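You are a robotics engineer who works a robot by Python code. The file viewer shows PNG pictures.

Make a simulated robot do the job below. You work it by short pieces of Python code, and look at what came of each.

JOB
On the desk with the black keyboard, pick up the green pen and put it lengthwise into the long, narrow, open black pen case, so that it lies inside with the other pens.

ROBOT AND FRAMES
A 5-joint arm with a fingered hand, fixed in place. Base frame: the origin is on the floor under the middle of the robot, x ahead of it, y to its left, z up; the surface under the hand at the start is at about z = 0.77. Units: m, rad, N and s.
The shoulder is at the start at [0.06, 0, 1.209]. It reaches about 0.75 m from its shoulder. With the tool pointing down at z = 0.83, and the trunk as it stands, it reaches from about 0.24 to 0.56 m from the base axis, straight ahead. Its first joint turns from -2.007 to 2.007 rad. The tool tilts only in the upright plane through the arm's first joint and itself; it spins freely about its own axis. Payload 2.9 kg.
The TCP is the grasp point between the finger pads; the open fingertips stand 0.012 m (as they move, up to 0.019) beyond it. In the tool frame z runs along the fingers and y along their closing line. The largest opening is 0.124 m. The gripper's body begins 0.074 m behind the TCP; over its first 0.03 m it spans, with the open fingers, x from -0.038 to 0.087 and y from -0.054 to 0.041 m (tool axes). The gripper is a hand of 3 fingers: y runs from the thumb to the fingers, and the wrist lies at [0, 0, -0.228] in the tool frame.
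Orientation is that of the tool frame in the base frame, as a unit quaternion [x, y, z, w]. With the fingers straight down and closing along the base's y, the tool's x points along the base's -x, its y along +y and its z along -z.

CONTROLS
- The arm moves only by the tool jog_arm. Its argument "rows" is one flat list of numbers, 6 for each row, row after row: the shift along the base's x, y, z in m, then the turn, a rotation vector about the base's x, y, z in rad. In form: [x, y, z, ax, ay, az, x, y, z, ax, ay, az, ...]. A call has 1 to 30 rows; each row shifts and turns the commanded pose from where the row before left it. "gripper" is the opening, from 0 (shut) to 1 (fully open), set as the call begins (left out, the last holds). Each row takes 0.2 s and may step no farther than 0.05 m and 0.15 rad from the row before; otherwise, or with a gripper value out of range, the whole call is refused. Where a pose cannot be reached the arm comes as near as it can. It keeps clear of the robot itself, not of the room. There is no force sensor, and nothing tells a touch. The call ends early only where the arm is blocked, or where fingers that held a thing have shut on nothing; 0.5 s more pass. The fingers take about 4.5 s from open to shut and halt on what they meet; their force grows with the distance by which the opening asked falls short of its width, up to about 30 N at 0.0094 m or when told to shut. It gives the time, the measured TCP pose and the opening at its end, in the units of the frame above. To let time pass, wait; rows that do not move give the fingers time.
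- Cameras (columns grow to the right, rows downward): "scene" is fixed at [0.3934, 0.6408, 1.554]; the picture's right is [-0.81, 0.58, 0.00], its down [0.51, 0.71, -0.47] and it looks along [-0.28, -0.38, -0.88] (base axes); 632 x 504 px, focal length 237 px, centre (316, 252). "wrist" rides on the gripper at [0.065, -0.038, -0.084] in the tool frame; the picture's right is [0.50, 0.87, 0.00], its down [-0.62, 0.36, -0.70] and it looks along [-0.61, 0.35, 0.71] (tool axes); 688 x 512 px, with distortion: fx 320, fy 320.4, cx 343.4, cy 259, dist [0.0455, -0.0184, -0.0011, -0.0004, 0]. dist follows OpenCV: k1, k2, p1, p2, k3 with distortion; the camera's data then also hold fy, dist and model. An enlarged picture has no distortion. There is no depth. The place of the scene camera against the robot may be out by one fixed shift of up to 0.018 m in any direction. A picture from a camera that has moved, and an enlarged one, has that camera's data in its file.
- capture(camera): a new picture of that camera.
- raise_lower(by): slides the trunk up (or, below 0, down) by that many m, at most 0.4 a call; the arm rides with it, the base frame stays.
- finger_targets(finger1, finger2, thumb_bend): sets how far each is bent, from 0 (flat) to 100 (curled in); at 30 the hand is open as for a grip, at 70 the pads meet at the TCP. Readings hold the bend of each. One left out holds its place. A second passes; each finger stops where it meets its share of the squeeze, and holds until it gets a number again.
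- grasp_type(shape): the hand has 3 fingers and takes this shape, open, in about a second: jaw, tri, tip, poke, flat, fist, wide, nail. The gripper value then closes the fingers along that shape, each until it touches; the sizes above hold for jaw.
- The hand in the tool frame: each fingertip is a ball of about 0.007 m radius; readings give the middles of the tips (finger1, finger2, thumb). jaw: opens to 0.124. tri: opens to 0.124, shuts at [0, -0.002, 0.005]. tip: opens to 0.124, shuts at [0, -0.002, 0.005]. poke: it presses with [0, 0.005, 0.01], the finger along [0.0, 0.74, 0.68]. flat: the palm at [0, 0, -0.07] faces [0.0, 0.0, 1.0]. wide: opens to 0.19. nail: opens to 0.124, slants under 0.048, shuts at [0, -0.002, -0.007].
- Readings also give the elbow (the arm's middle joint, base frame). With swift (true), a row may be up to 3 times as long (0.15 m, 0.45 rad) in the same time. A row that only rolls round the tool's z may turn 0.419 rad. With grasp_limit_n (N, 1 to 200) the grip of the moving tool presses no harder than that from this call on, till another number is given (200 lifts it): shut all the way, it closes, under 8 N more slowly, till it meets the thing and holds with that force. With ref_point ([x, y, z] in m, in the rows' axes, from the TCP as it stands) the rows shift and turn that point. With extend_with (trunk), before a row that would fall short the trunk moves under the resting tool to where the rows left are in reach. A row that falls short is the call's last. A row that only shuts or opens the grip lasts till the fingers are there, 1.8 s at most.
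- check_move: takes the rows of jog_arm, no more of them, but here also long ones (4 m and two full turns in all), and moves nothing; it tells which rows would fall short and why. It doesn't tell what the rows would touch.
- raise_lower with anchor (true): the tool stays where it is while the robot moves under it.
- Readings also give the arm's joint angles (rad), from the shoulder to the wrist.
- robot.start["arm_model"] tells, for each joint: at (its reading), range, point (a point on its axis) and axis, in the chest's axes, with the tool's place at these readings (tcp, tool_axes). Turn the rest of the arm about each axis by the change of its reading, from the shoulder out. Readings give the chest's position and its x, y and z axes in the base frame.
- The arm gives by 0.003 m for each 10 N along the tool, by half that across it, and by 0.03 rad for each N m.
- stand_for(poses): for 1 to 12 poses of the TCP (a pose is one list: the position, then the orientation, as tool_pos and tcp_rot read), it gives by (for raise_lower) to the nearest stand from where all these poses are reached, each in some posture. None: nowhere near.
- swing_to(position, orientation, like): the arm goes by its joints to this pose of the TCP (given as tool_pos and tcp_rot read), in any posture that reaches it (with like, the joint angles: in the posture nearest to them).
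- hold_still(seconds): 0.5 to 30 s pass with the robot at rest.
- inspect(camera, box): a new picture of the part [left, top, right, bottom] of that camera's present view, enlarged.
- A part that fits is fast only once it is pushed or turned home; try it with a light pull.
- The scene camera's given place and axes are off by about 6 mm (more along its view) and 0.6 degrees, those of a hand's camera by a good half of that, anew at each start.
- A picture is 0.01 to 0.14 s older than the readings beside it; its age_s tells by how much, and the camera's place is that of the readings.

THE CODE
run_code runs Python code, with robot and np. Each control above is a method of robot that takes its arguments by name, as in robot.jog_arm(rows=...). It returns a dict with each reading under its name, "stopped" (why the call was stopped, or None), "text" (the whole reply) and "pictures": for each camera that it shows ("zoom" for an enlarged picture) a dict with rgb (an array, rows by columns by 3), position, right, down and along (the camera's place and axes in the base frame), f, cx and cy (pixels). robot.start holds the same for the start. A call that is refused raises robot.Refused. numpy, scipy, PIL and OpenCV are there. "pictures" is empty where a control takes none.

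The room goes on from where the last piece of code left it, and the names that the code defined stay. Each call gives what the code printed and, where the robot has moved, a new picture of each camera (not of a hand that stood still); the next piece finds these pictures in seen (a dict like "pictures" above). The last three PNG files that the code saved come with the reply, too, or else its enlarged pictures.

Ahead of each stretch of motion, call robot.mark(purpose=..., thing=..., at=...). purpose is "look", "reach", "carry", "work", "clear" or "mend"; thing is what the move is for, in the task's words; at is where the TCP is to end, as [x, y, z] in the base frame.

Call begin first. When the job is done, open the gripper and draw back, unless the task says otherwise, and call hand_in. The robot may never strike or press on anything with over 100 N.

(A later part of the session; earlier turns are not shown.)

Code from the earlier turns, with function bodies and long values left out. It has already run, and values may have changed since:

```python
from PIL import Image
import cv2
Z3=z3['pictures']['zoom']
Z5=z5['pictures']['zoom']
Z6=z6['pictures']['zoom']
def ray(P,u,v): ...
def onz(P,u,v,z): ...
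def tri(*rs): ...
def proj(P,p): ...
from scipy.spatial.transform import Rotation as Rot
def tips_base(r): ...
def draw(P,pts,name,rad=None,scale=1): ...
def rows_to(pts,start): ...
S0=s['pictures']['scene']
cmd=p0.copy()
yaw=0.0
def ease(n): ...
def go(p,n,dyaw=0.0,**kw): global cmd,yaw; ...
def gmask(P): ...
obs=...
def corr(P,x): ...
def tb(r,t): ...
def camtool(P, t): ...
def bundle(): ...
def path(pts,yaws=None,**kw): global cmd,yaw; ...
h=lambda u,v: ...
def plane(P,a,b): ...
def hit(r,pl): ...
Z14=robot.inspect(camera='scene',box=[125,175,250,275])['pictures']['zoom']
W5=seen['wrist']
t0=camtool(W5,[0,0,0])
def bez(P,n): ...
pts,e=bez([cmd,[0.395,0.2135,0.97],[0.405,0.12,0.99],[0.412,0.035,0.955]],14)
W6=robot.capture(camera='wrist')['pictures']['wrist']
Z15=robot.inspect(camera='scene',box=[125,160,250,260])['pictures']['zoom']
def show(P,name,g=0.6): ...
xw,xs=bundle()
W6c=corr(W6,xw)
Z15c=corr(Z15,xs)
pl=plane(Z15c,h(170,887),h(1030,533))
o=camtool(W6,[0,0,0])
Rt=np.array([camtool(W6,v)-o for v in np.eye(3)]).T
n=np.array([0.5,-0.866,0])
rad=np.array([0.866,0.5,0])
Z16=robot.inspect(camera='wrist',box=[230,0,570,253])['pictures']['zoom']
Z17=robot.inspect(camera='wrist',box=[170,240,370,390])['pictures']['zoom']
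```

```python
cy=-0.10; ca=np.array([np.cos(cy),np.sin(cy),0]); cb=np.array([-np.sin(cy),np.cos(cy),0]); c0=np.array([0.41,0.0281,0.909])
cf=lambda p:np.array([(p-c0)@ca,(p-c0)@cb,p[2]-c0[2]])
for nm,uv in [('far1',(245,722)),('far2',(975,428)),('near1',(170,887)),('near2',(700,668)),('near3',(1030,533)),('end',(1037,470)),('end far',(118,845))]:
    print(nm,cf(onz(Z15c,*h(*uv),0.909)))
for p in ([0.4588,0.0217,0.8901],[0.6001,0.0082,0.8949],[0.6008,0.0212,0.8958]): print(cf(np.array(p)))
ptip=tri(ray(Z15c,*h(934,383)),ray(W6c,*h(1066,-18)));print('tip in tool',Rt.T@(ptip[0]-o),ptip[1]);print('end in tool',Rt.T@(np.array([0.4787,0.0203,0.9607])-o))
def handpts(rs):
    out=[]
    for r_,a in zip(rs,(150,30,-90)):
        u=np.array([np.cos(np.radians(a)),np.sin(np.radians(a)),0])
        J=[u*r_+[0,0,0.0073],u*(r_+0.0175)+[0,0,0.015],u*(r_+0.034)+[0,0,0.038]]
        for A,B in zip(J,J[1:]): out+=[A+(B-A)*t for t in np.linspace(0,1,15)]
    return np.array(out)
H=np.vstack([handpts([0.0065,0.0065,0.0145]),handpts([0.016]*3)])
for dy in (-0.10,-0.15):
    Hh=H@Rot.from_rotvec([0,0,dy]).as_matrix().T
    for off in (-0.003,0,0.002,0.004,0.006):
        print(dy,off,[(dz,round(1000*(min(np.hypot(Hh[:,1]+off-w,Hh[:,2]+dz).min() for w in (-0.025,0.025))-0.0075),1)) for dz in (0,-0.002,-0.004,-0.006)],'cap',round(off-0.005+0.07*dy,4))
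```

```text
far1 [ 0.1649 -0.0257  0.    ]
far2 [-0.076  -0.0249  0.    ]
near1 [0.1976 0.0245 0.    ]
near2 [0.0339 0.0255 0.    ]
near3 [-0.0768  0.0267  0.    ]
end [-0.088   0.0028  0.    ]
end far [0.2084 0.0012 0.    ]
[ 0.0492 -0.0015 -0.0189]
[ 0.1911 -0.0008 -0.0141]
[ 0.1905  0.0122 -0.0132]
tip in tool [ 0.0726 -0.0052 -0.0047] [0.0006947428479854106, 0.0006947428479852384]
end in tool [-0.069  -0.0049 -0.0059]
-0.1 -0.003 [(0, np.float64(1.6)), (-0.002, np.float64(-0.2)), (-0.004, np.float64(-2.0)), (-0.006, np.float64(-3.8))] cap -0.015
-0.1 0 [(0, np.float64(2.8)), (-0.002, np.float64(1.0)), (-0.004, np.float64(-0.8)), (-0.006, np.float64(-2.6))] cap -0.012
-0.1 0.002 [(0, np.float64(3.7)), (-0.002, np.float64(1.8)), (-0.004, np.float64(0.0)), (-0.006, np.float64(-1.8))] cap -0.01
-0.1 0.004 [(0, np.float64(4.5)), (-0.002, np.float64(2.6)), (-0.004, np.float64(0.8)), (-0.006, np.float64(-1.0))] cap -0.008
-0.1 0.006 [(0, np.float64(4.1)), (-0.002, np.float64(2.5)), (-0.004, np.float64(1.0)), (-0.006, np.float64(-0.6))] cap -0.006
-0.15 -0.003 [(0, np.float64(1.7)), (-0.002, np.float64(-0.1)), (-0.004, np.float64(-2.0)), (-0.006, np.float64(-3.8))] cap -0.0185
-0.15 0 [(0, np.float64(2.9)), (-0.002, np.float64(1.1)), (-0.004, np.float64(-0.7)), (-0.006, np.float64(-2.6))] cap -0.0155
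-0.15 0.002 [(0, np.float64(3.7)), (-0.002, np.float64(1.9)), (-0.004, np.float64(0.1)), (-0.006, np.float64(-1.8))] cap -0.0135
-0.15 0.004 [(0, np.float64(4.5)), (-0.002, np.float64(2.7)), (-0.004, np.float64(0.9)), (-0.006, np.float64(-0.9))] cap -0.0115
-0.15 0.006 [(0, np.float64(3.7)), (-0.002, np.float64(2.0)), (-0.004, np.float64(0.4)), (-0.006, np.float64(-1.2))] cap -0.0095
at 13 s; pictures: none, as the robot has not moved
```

```python
tgt=c0-0.005*ca+0.003*cb
robot.mark(purpose='carry',thing='green pen',at=[float(tgt[0]),float(tgt[1]),0.907])
r7=go([tgt[0]+0.001,tgt[1]+0.002,0.917],6,dyaw=-0.24-yaw)
W7=robot.capture(camera='wrist')['pictures']['wrist']
Z18=robot.inspect(camera='scene',box=[135,170,240,254])['pictures']['zoom']
show(Z18,'a.png');show(W7,'b.png',0.5)
print(cf(camtool(W7,[0,0,0])))
```

```text
time: 14.9
tool_pos: [0.4063, 0.0318, 0.9173]
tcp_rot: [0.118, 0.993, -0.001, 0.0]
grip_width: 0.0069
shape: nail
bend: [75.0, 75.0, 58.0]
fingertips: [[0.0048, 0.0033, -0.007], [-0.0057, 0.0032, -0.0079], [0.0002, -0.0145, -0.0074]]
joint angles: [-0.089, 0.942, 0.0, 1.937, 0.0, 0.262, -1.244]
elbow: [0.3169, 0.0233, 1.3541]
joints allow a turn about the tool's z of: [4.189, -1.745]
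trunk travel left (down, up): [-0.75, 0.24]
chest position: [0.0015, 0.0019, 1.2091]
chest axes: [[1.0, 0.0, -0.0009], [0.0, 1.0, -0.0013], [0.0009, 0.0013, 1.0]]
stopped None
[-0.0034  0.0036  0.006 ]
at 15 s; pictures: scene, wrist, a.png, b.png
```

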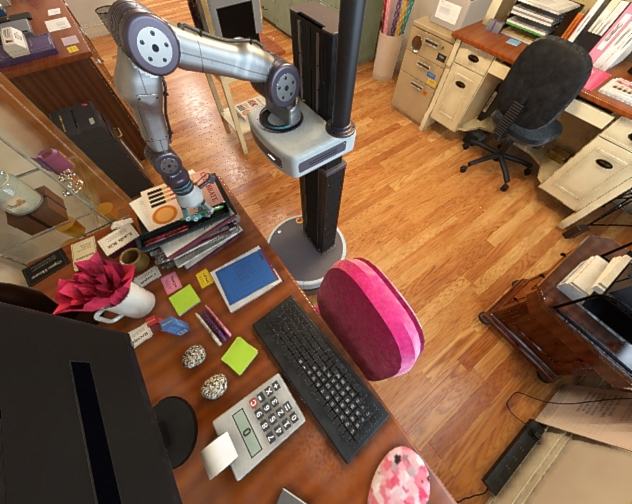

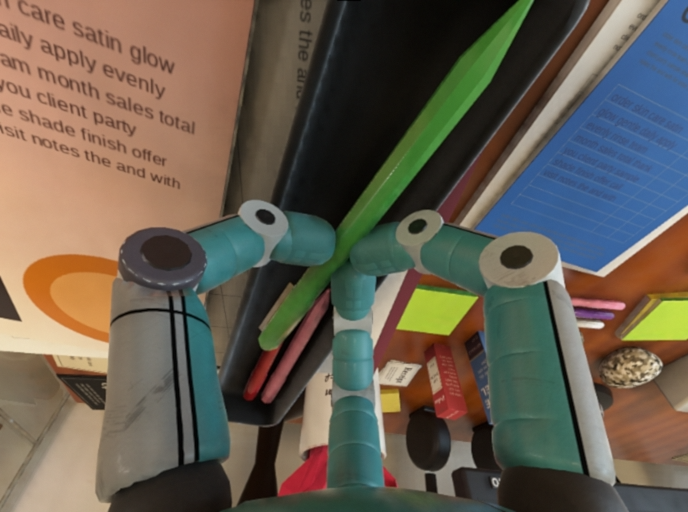

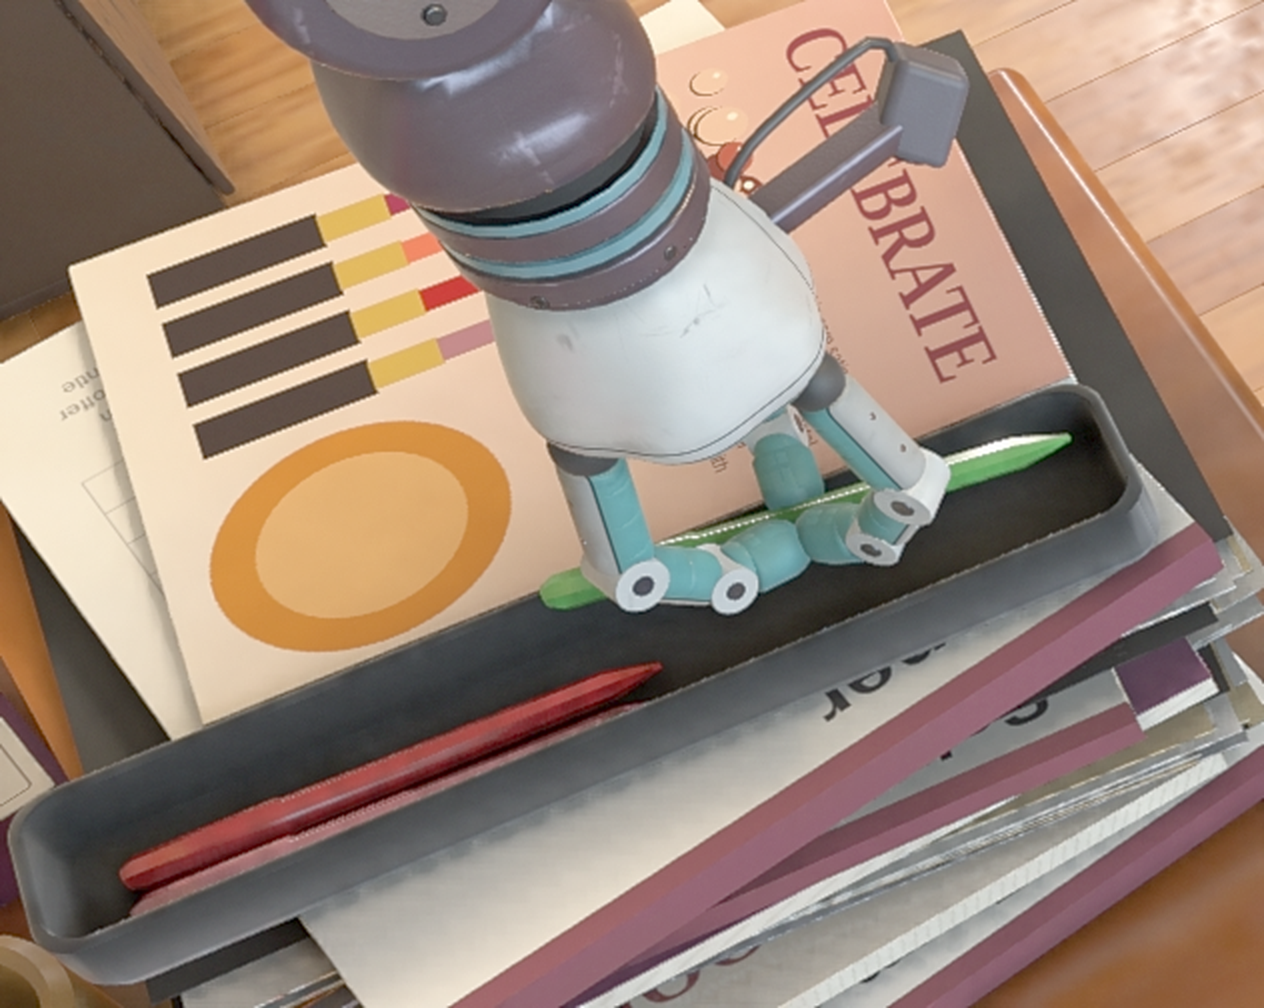

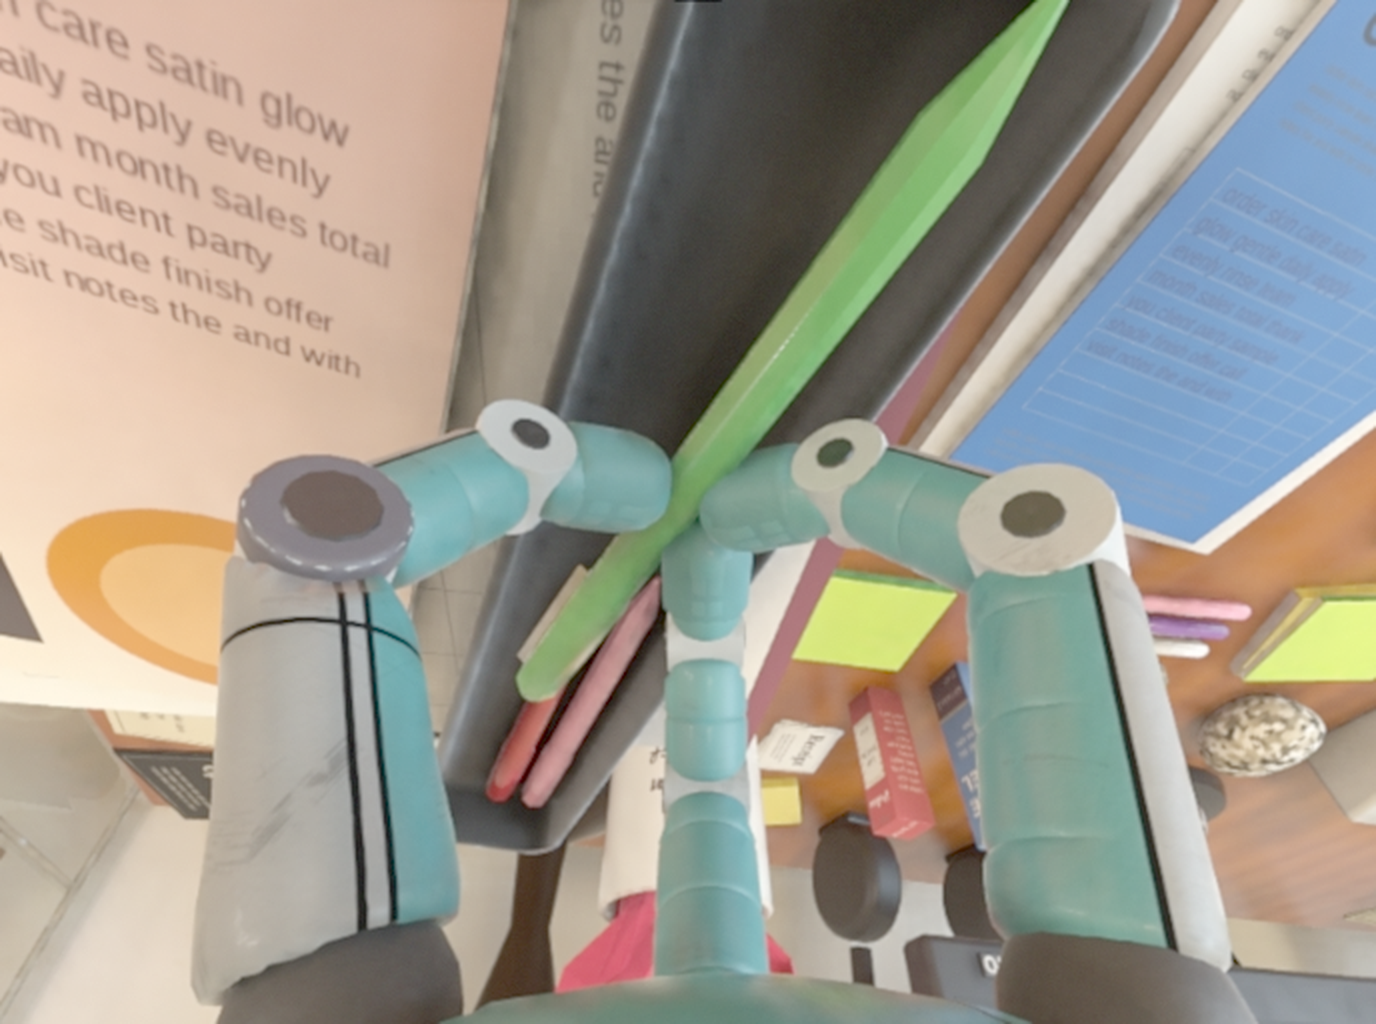

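```python
W7c=corr(W7,xw);Z18c=corr(Z18,xs)
pl=plane(Z18c,h(203,725),h(1045,390))
for uv in [(688,10),(625,210),(562,400),(455,730)]: print('far rim',cf(hit(ray(W7c,*h(*uv)),pl)))
pl=plane(Z18c,h(80,935),h(1100,520))
for uv in [(1120,90),(1000,255),(880,410),(590,810)]: print('near rim',cf(hit(ray(W7c,*h(*uv)),pl)))
for nm,a,b in [('tip',(1071,437),(1066,-18)),('cap',(541,596),(533,692)),('red end',(122,876),(497,797))]:
    p,e_=tri(ray(Z18c,*h(*a)),ray(W7c,*h(*b)));print(nm,cf(p),e_)
print('end',cf(onz(Z18c,*h(1112,445),0.909)))
```

```text
far rim [-0.061  -0.0229  0.0012]
far rim [-0.0394 -0.0231  0.0013]
far rim [-0.0077 -0.0236  0.001 ]
far rim [ 0.111  -0.0243  0.0015]
near rim [-0.0725  0.0269 -0.001 ]
near rim [-0.0522  0.027  -0.0006]
near rim [-0.0244  0.0264 -0.0007]
near rim [0.1508 0.0262 0.0017]
tip [-0.0773  0.0076  0.0125] [0.0006520800174661143, 0.0006520800174660977]
cap [ 0.0639 -0.0109  0.0127] [0.0003064660039687071, 0.0003064660039688013]
red end [ 0.1909 -0.0013 -0.0137] [5.696772420737158e-05, 5.6967724207282636e-05]
end [-0.0868  0.0044  0.    ]
at 15 s; pictures: none, as the robot has not moved
```

```python
r8=go(cmd+np.array([0.0005,0,-0.0085]),3)
print(cf(camtool(r8['pictures']['wrist'],[0,0,0])) if 'wrist' in r8['pictures'] else None)
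robot.mark(purpose='clear',thing='green pen',at=[float(cmd[0]),float(cmd[1]),float(cmd[2])])
r9=robot.jog_arm(rows=[0]*6,gripper=0.15);print(r9['text'])
W9=robot.capture(camera='wrist')['pictures']['wrist']
Z19=robot.inspect(camera='scene',box=[135,170,240,254])['pictures']['zoom']
show(Z19,'a.png');show(W9,'b.png',0.5)
```

```text
time: 15.9
tool_pos: [0.4065, 0.0333, 0.9076]
tcp_rot: [0.118, 0.993, -0.001, 0.001]
grip_width: 0.0069
shape: nail
bend: [75.0, 75.0, 58.0]
fingertips: [[0.0048, 0.0033, -0.007], [-0.0057, 0.0032, -0.0079], [0.0002, -0.0145, -0.0074]]
joint angles: [-0.093, 0.967, 0.0, 1.929, 0.0, 0.244, -1.243]
elbow: [0.3174, 0.0207, 1.3486]
joints allow a turn about the tool's z of: [4.189, -1.745]
trunk travel left (down, up): [-0.75, 0.24]
chest position: [0.0016, 0.002, 1.2091]
chest axes: [[1.0, 0.0, -0.001], [0.0, 1.0, -0.0013], [0.001, 0.0013, 1.0]]
stopped None
None
time: 16.9
tool_pos: [0.4064, 0.0335, 0.9078]
tcp_rot: [0.118, 0.993, 0.0, 0.001]
grip_width: 0.018
shape: nail
bend: [70.0, 70.0, 57.0]
fingertips: [[0.0142, 0.0081, -0.0071], [-0.0144, 0.0076, -0.0075], [-0.0007, -0.0159, -0.0068]]
joint angles: [-0.093, 0.967, 0.0, 1.929, 0.0, 0.244, -1.241]
elbow: [0.3197, 0.0258, 1.3487]
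joints allow a turn about the tool's z of: [4.189, -1.745]
trunk travel left (down, up): [-0.75, 0.24]
chest position: [0.0015, 0.002, 1.2091]
chest axes: [[1.0, 0.0, -0.0009], [0.0, 1.0, -0.0013], [0.0009, 0.0013, 1.0]]
at 17 s; pictures: scene, wrist, a.png, b.png
```

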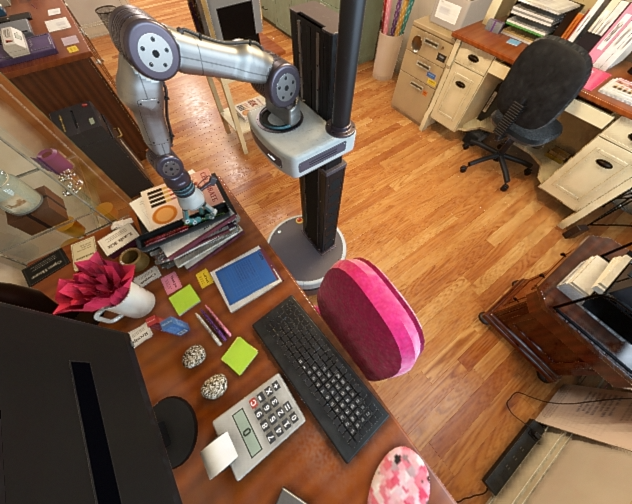

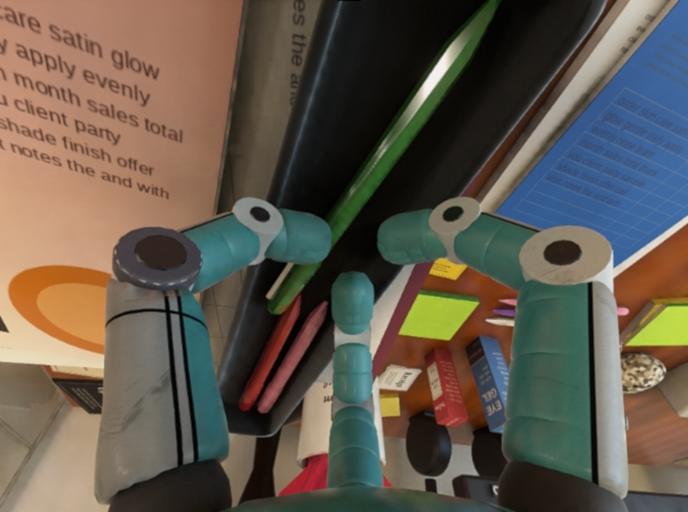

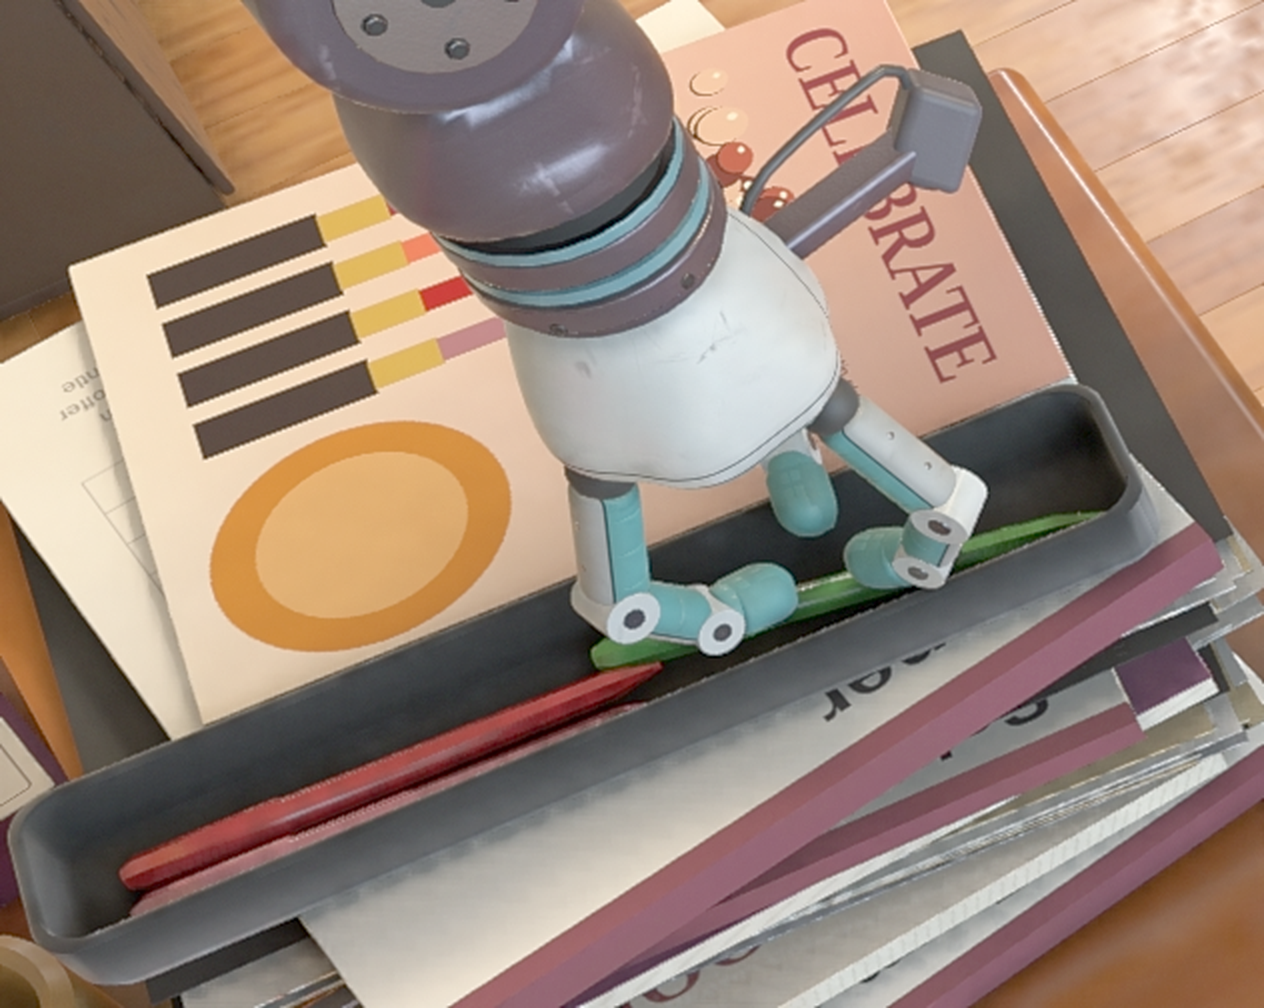

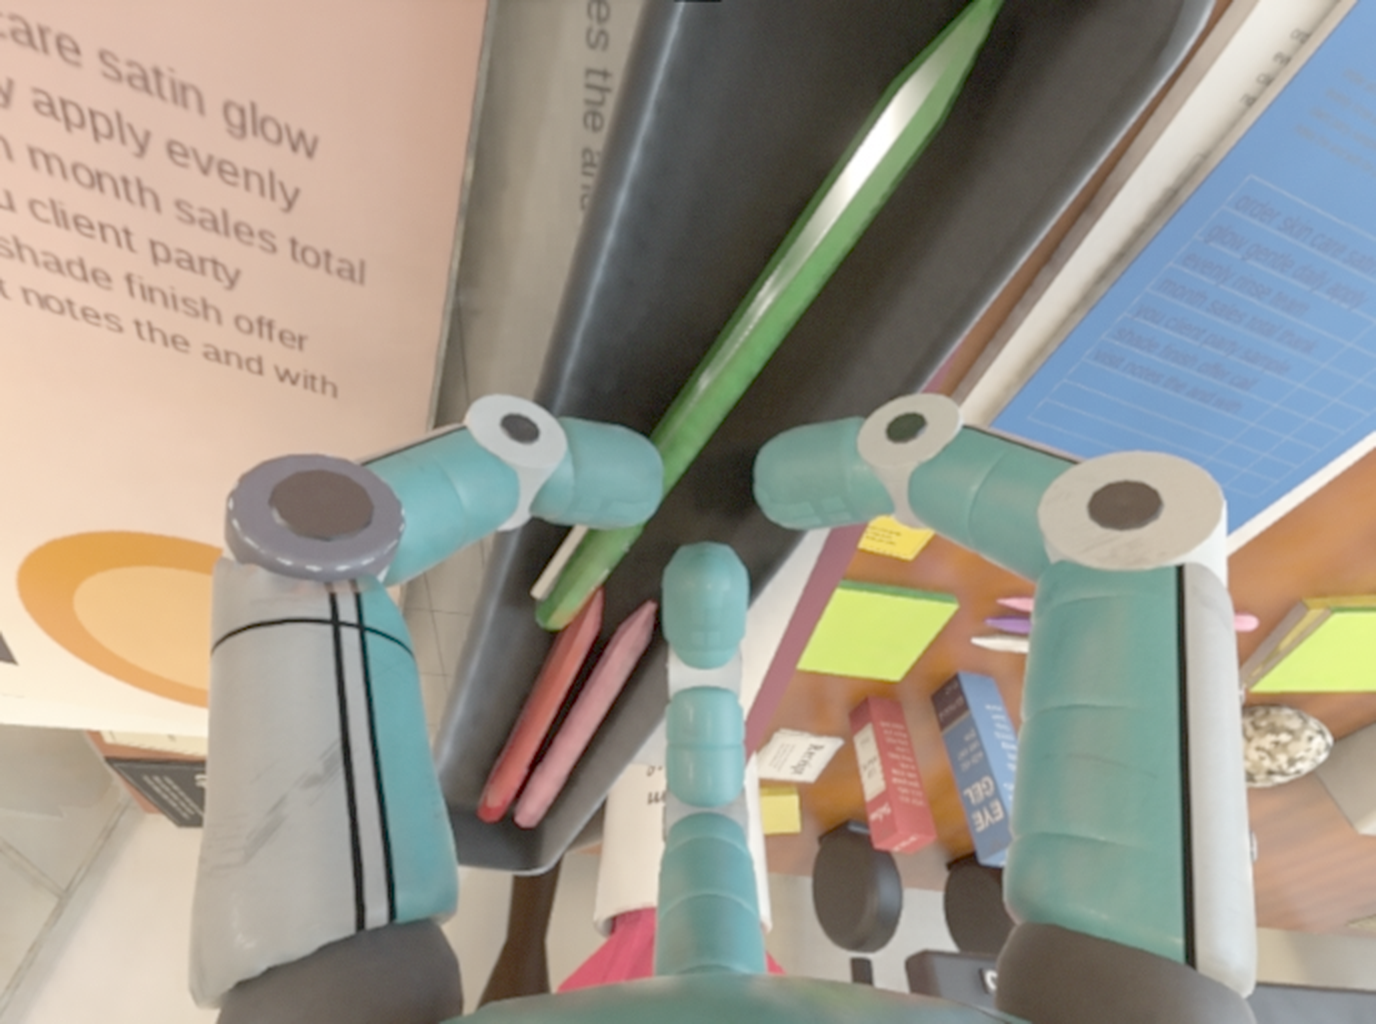

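```python
robot.mark(purpose='clear',thing='green pen',at=[float(cmd[0]-0.02),float(cmd[1]),1.04])
ra=path([cmd+[0,0,0.008],cmd+[0,0,0.022]])
rb=go([cmd[0]-0.02,cmd[1],1.04],10,gripper=1.0)
W10=robot.capture(camera='wrist')['pictures']['wrist']
Z20=robot.inspect(camera='scene',box=[135,170,240,254])['pictures']['zoom']
show(Z20,'a.png');show(W10,'b.png',0.5)
Sf=robot.capture(camera='scene')['pictures']['scene']
d=np.abs(cv2.GaussianBlur(Sf['rgb'],(3,3),0).astype(int)-cv2.GaussianBlur(S0['rgb'],(3,3),0).astype(int)).max(2)
Image.fromarray(np.clip(d*4,0,255).astype(np.uint8)).save('c.png')
for nm,a,b in [('tip',(1108,511),(1001,-20)),('cap',(593,657),(546,622))]:
    p,e_=tri(ray(corr(Z19,xs),*h(*a)),ray(corr(W9,xw),*h(*b)));print(nm,cf(p),e_)
```

```text
time: 17.9
tool_pos: [0.4074, 0.034, 0.9292]
tcp_rot: [0.118, 0.993, 0.0, 0.001]
grip_width: 0.0181
shape: nail
bend: [70.0, 70.0, 57.0]
fingertips: [[0.0142, 0.0081, -0.0071], [-0.0144, 0.0076, -0.0075], [-0.0007, -0.0159, -0.0068]]
joint angles: [-0.093, 0.899, 0.0, 1.948, 0.0, 0.293, -1.241]
elbow: [0.3079, 0.0246, 1.3669]
joints allow a turn about the tool's z of: [4.189, -1.745]
trunk travel left (down, up): [-0.75, 0.24]
chest position: [0.0015, 0.002, 1.2091]
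chest axes: [[1.0, 0.0, -0.0009], [0.0, 1.0, -0.0013], [0.0009, 0.0013, 1.0]]
stopped None
time: 20.4
tool_pos: [0.3877, 0.0327, 1.0412]
tcp_rot: [0.118, 0.993, 0.0, 0.001]
grip_width: 0.1226
shape: nail
bend: [30.0, 30.0, 31.0]
fingertips: [[0.0596, 0.0342, 0.0048], [-0.0585, 0.0343, 0.0049], [0.0005, -0.0693, 0.0048]]
joint angles: [-0.096, 0.541, 0.0, 2.042, 0.0, 0.557, -1.237]
elbow: [0.2406, 0.0193, 1.4432]
joints allow a turn about the tool's z of: [4.189, -1.745]
trunk travel left (down, up): [-0.75, 0.24]
chest position: [0.0012, 0.0019, 1.2091]
chest axes: [[1.0, 0.0, -0.0006], [0.0, 1.0, -0.0013], [0.0006, 0.0013, 1.0]]
stopped None
tip [-0.0767  0.0106 -0.0173] [0.0007558099401599044, 0.0007558099401598012]
cap [ 0.0641 -0.0106 -0.0147] [0.0005673696900018977, 0.0005673696900017843]
at 20 s; pictures: scene, wrist, a.png, b.png, c.png
```

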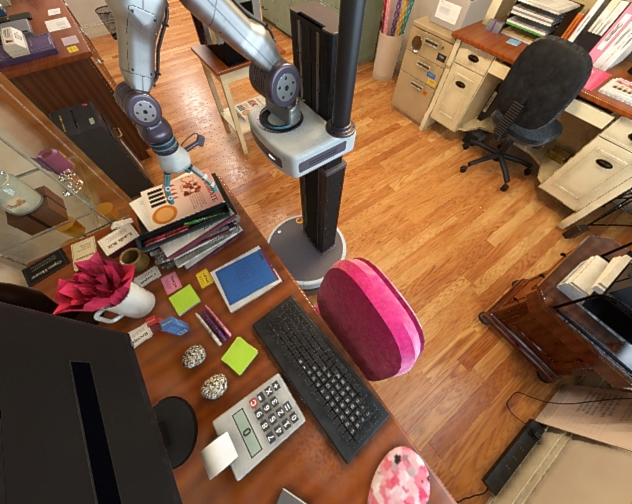

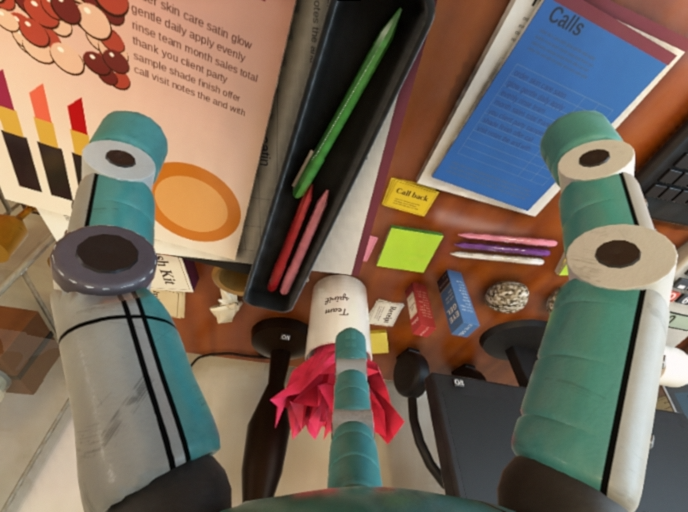

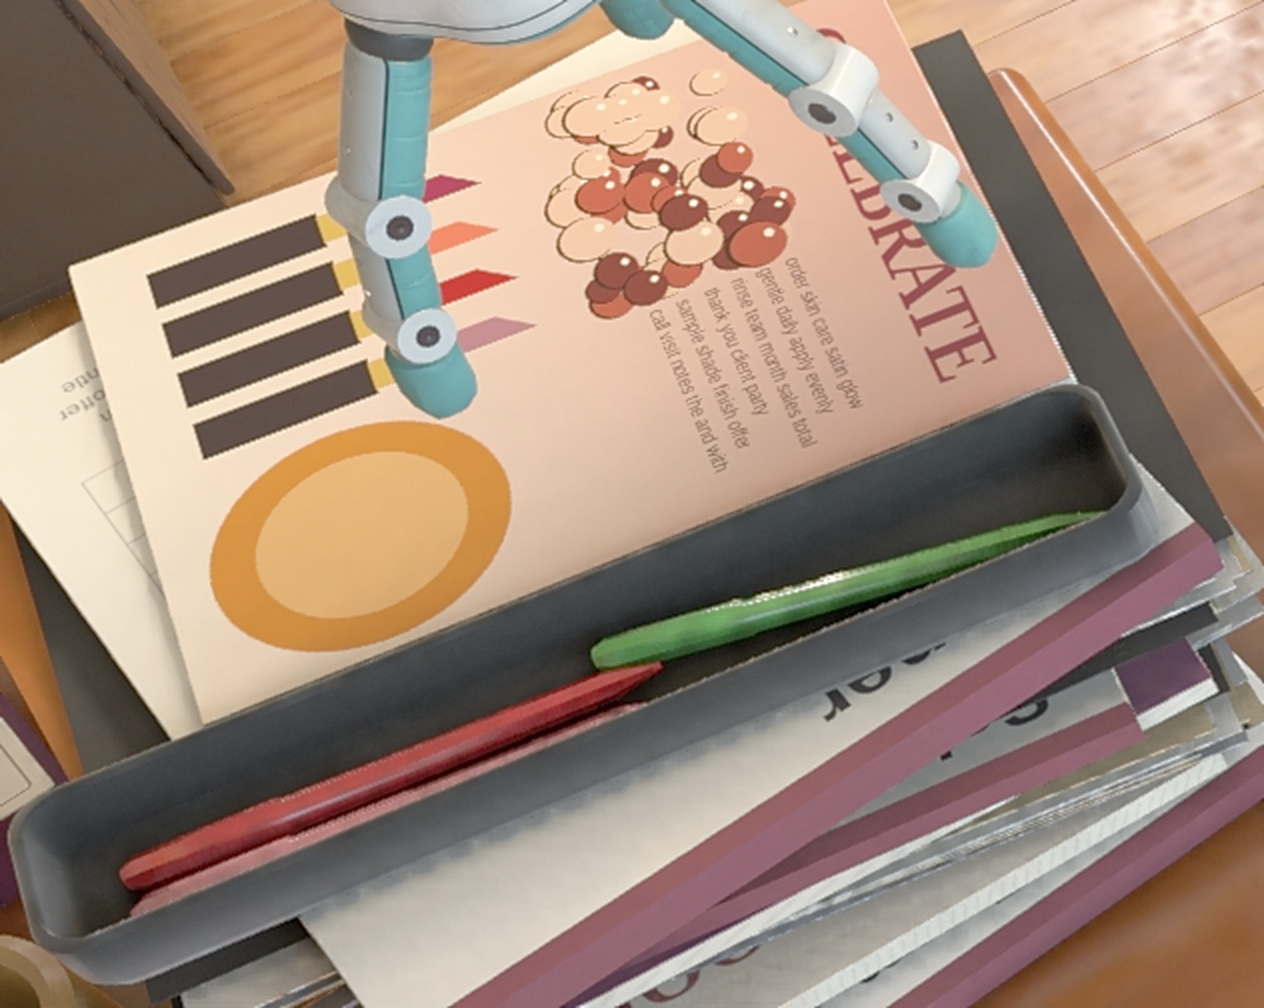

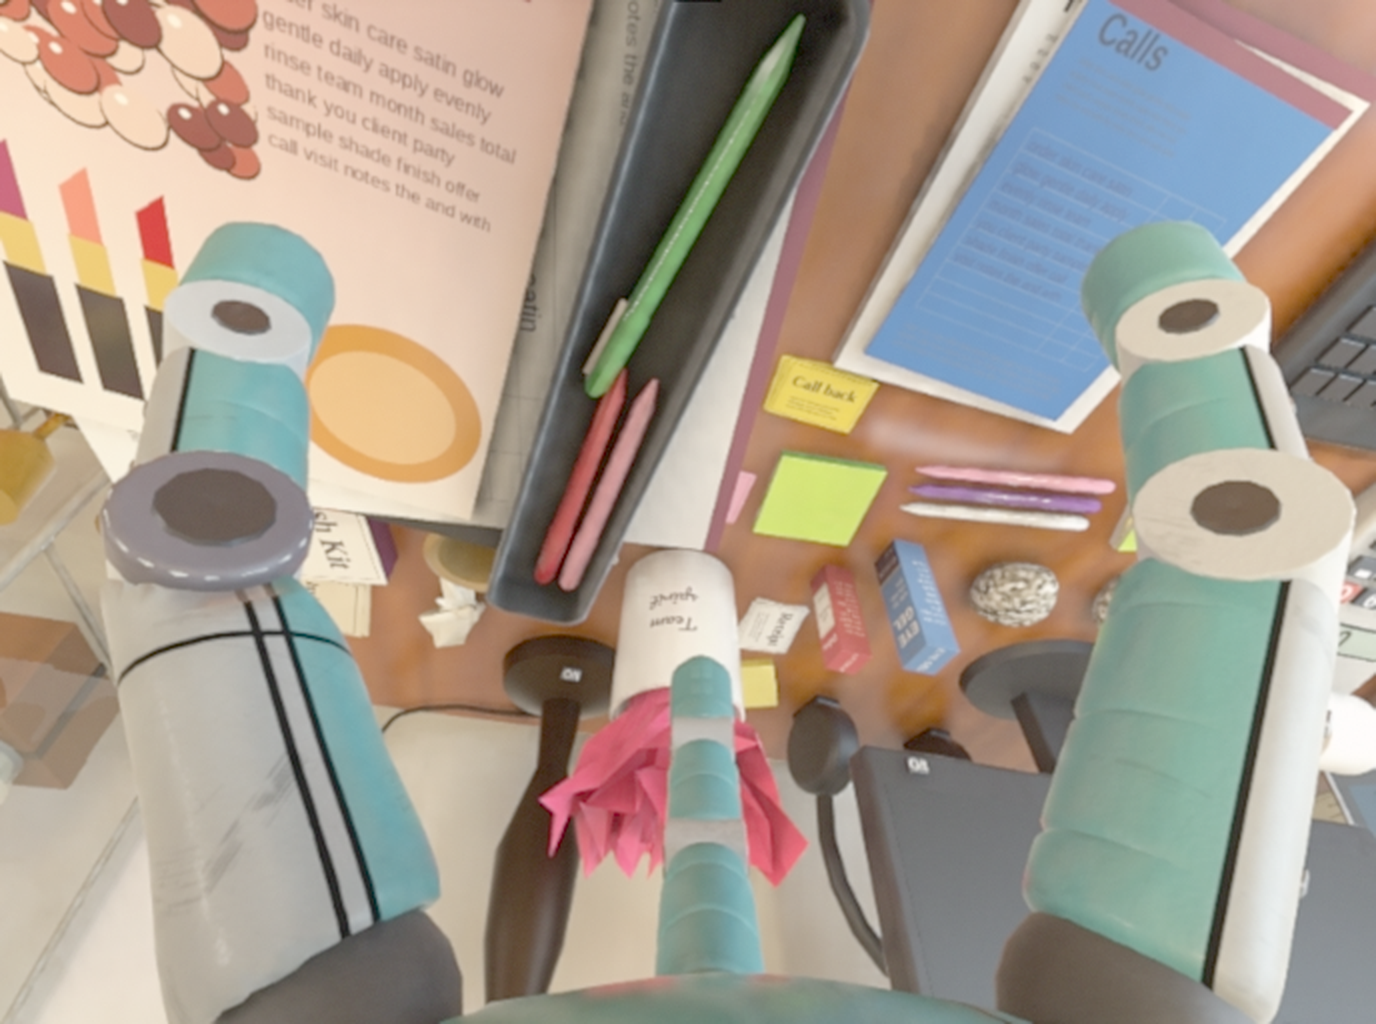

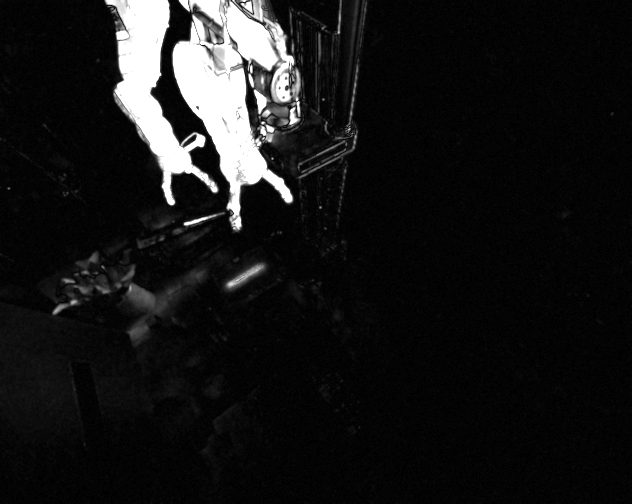

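Request:
hand_in()

```text
Handed in.
```

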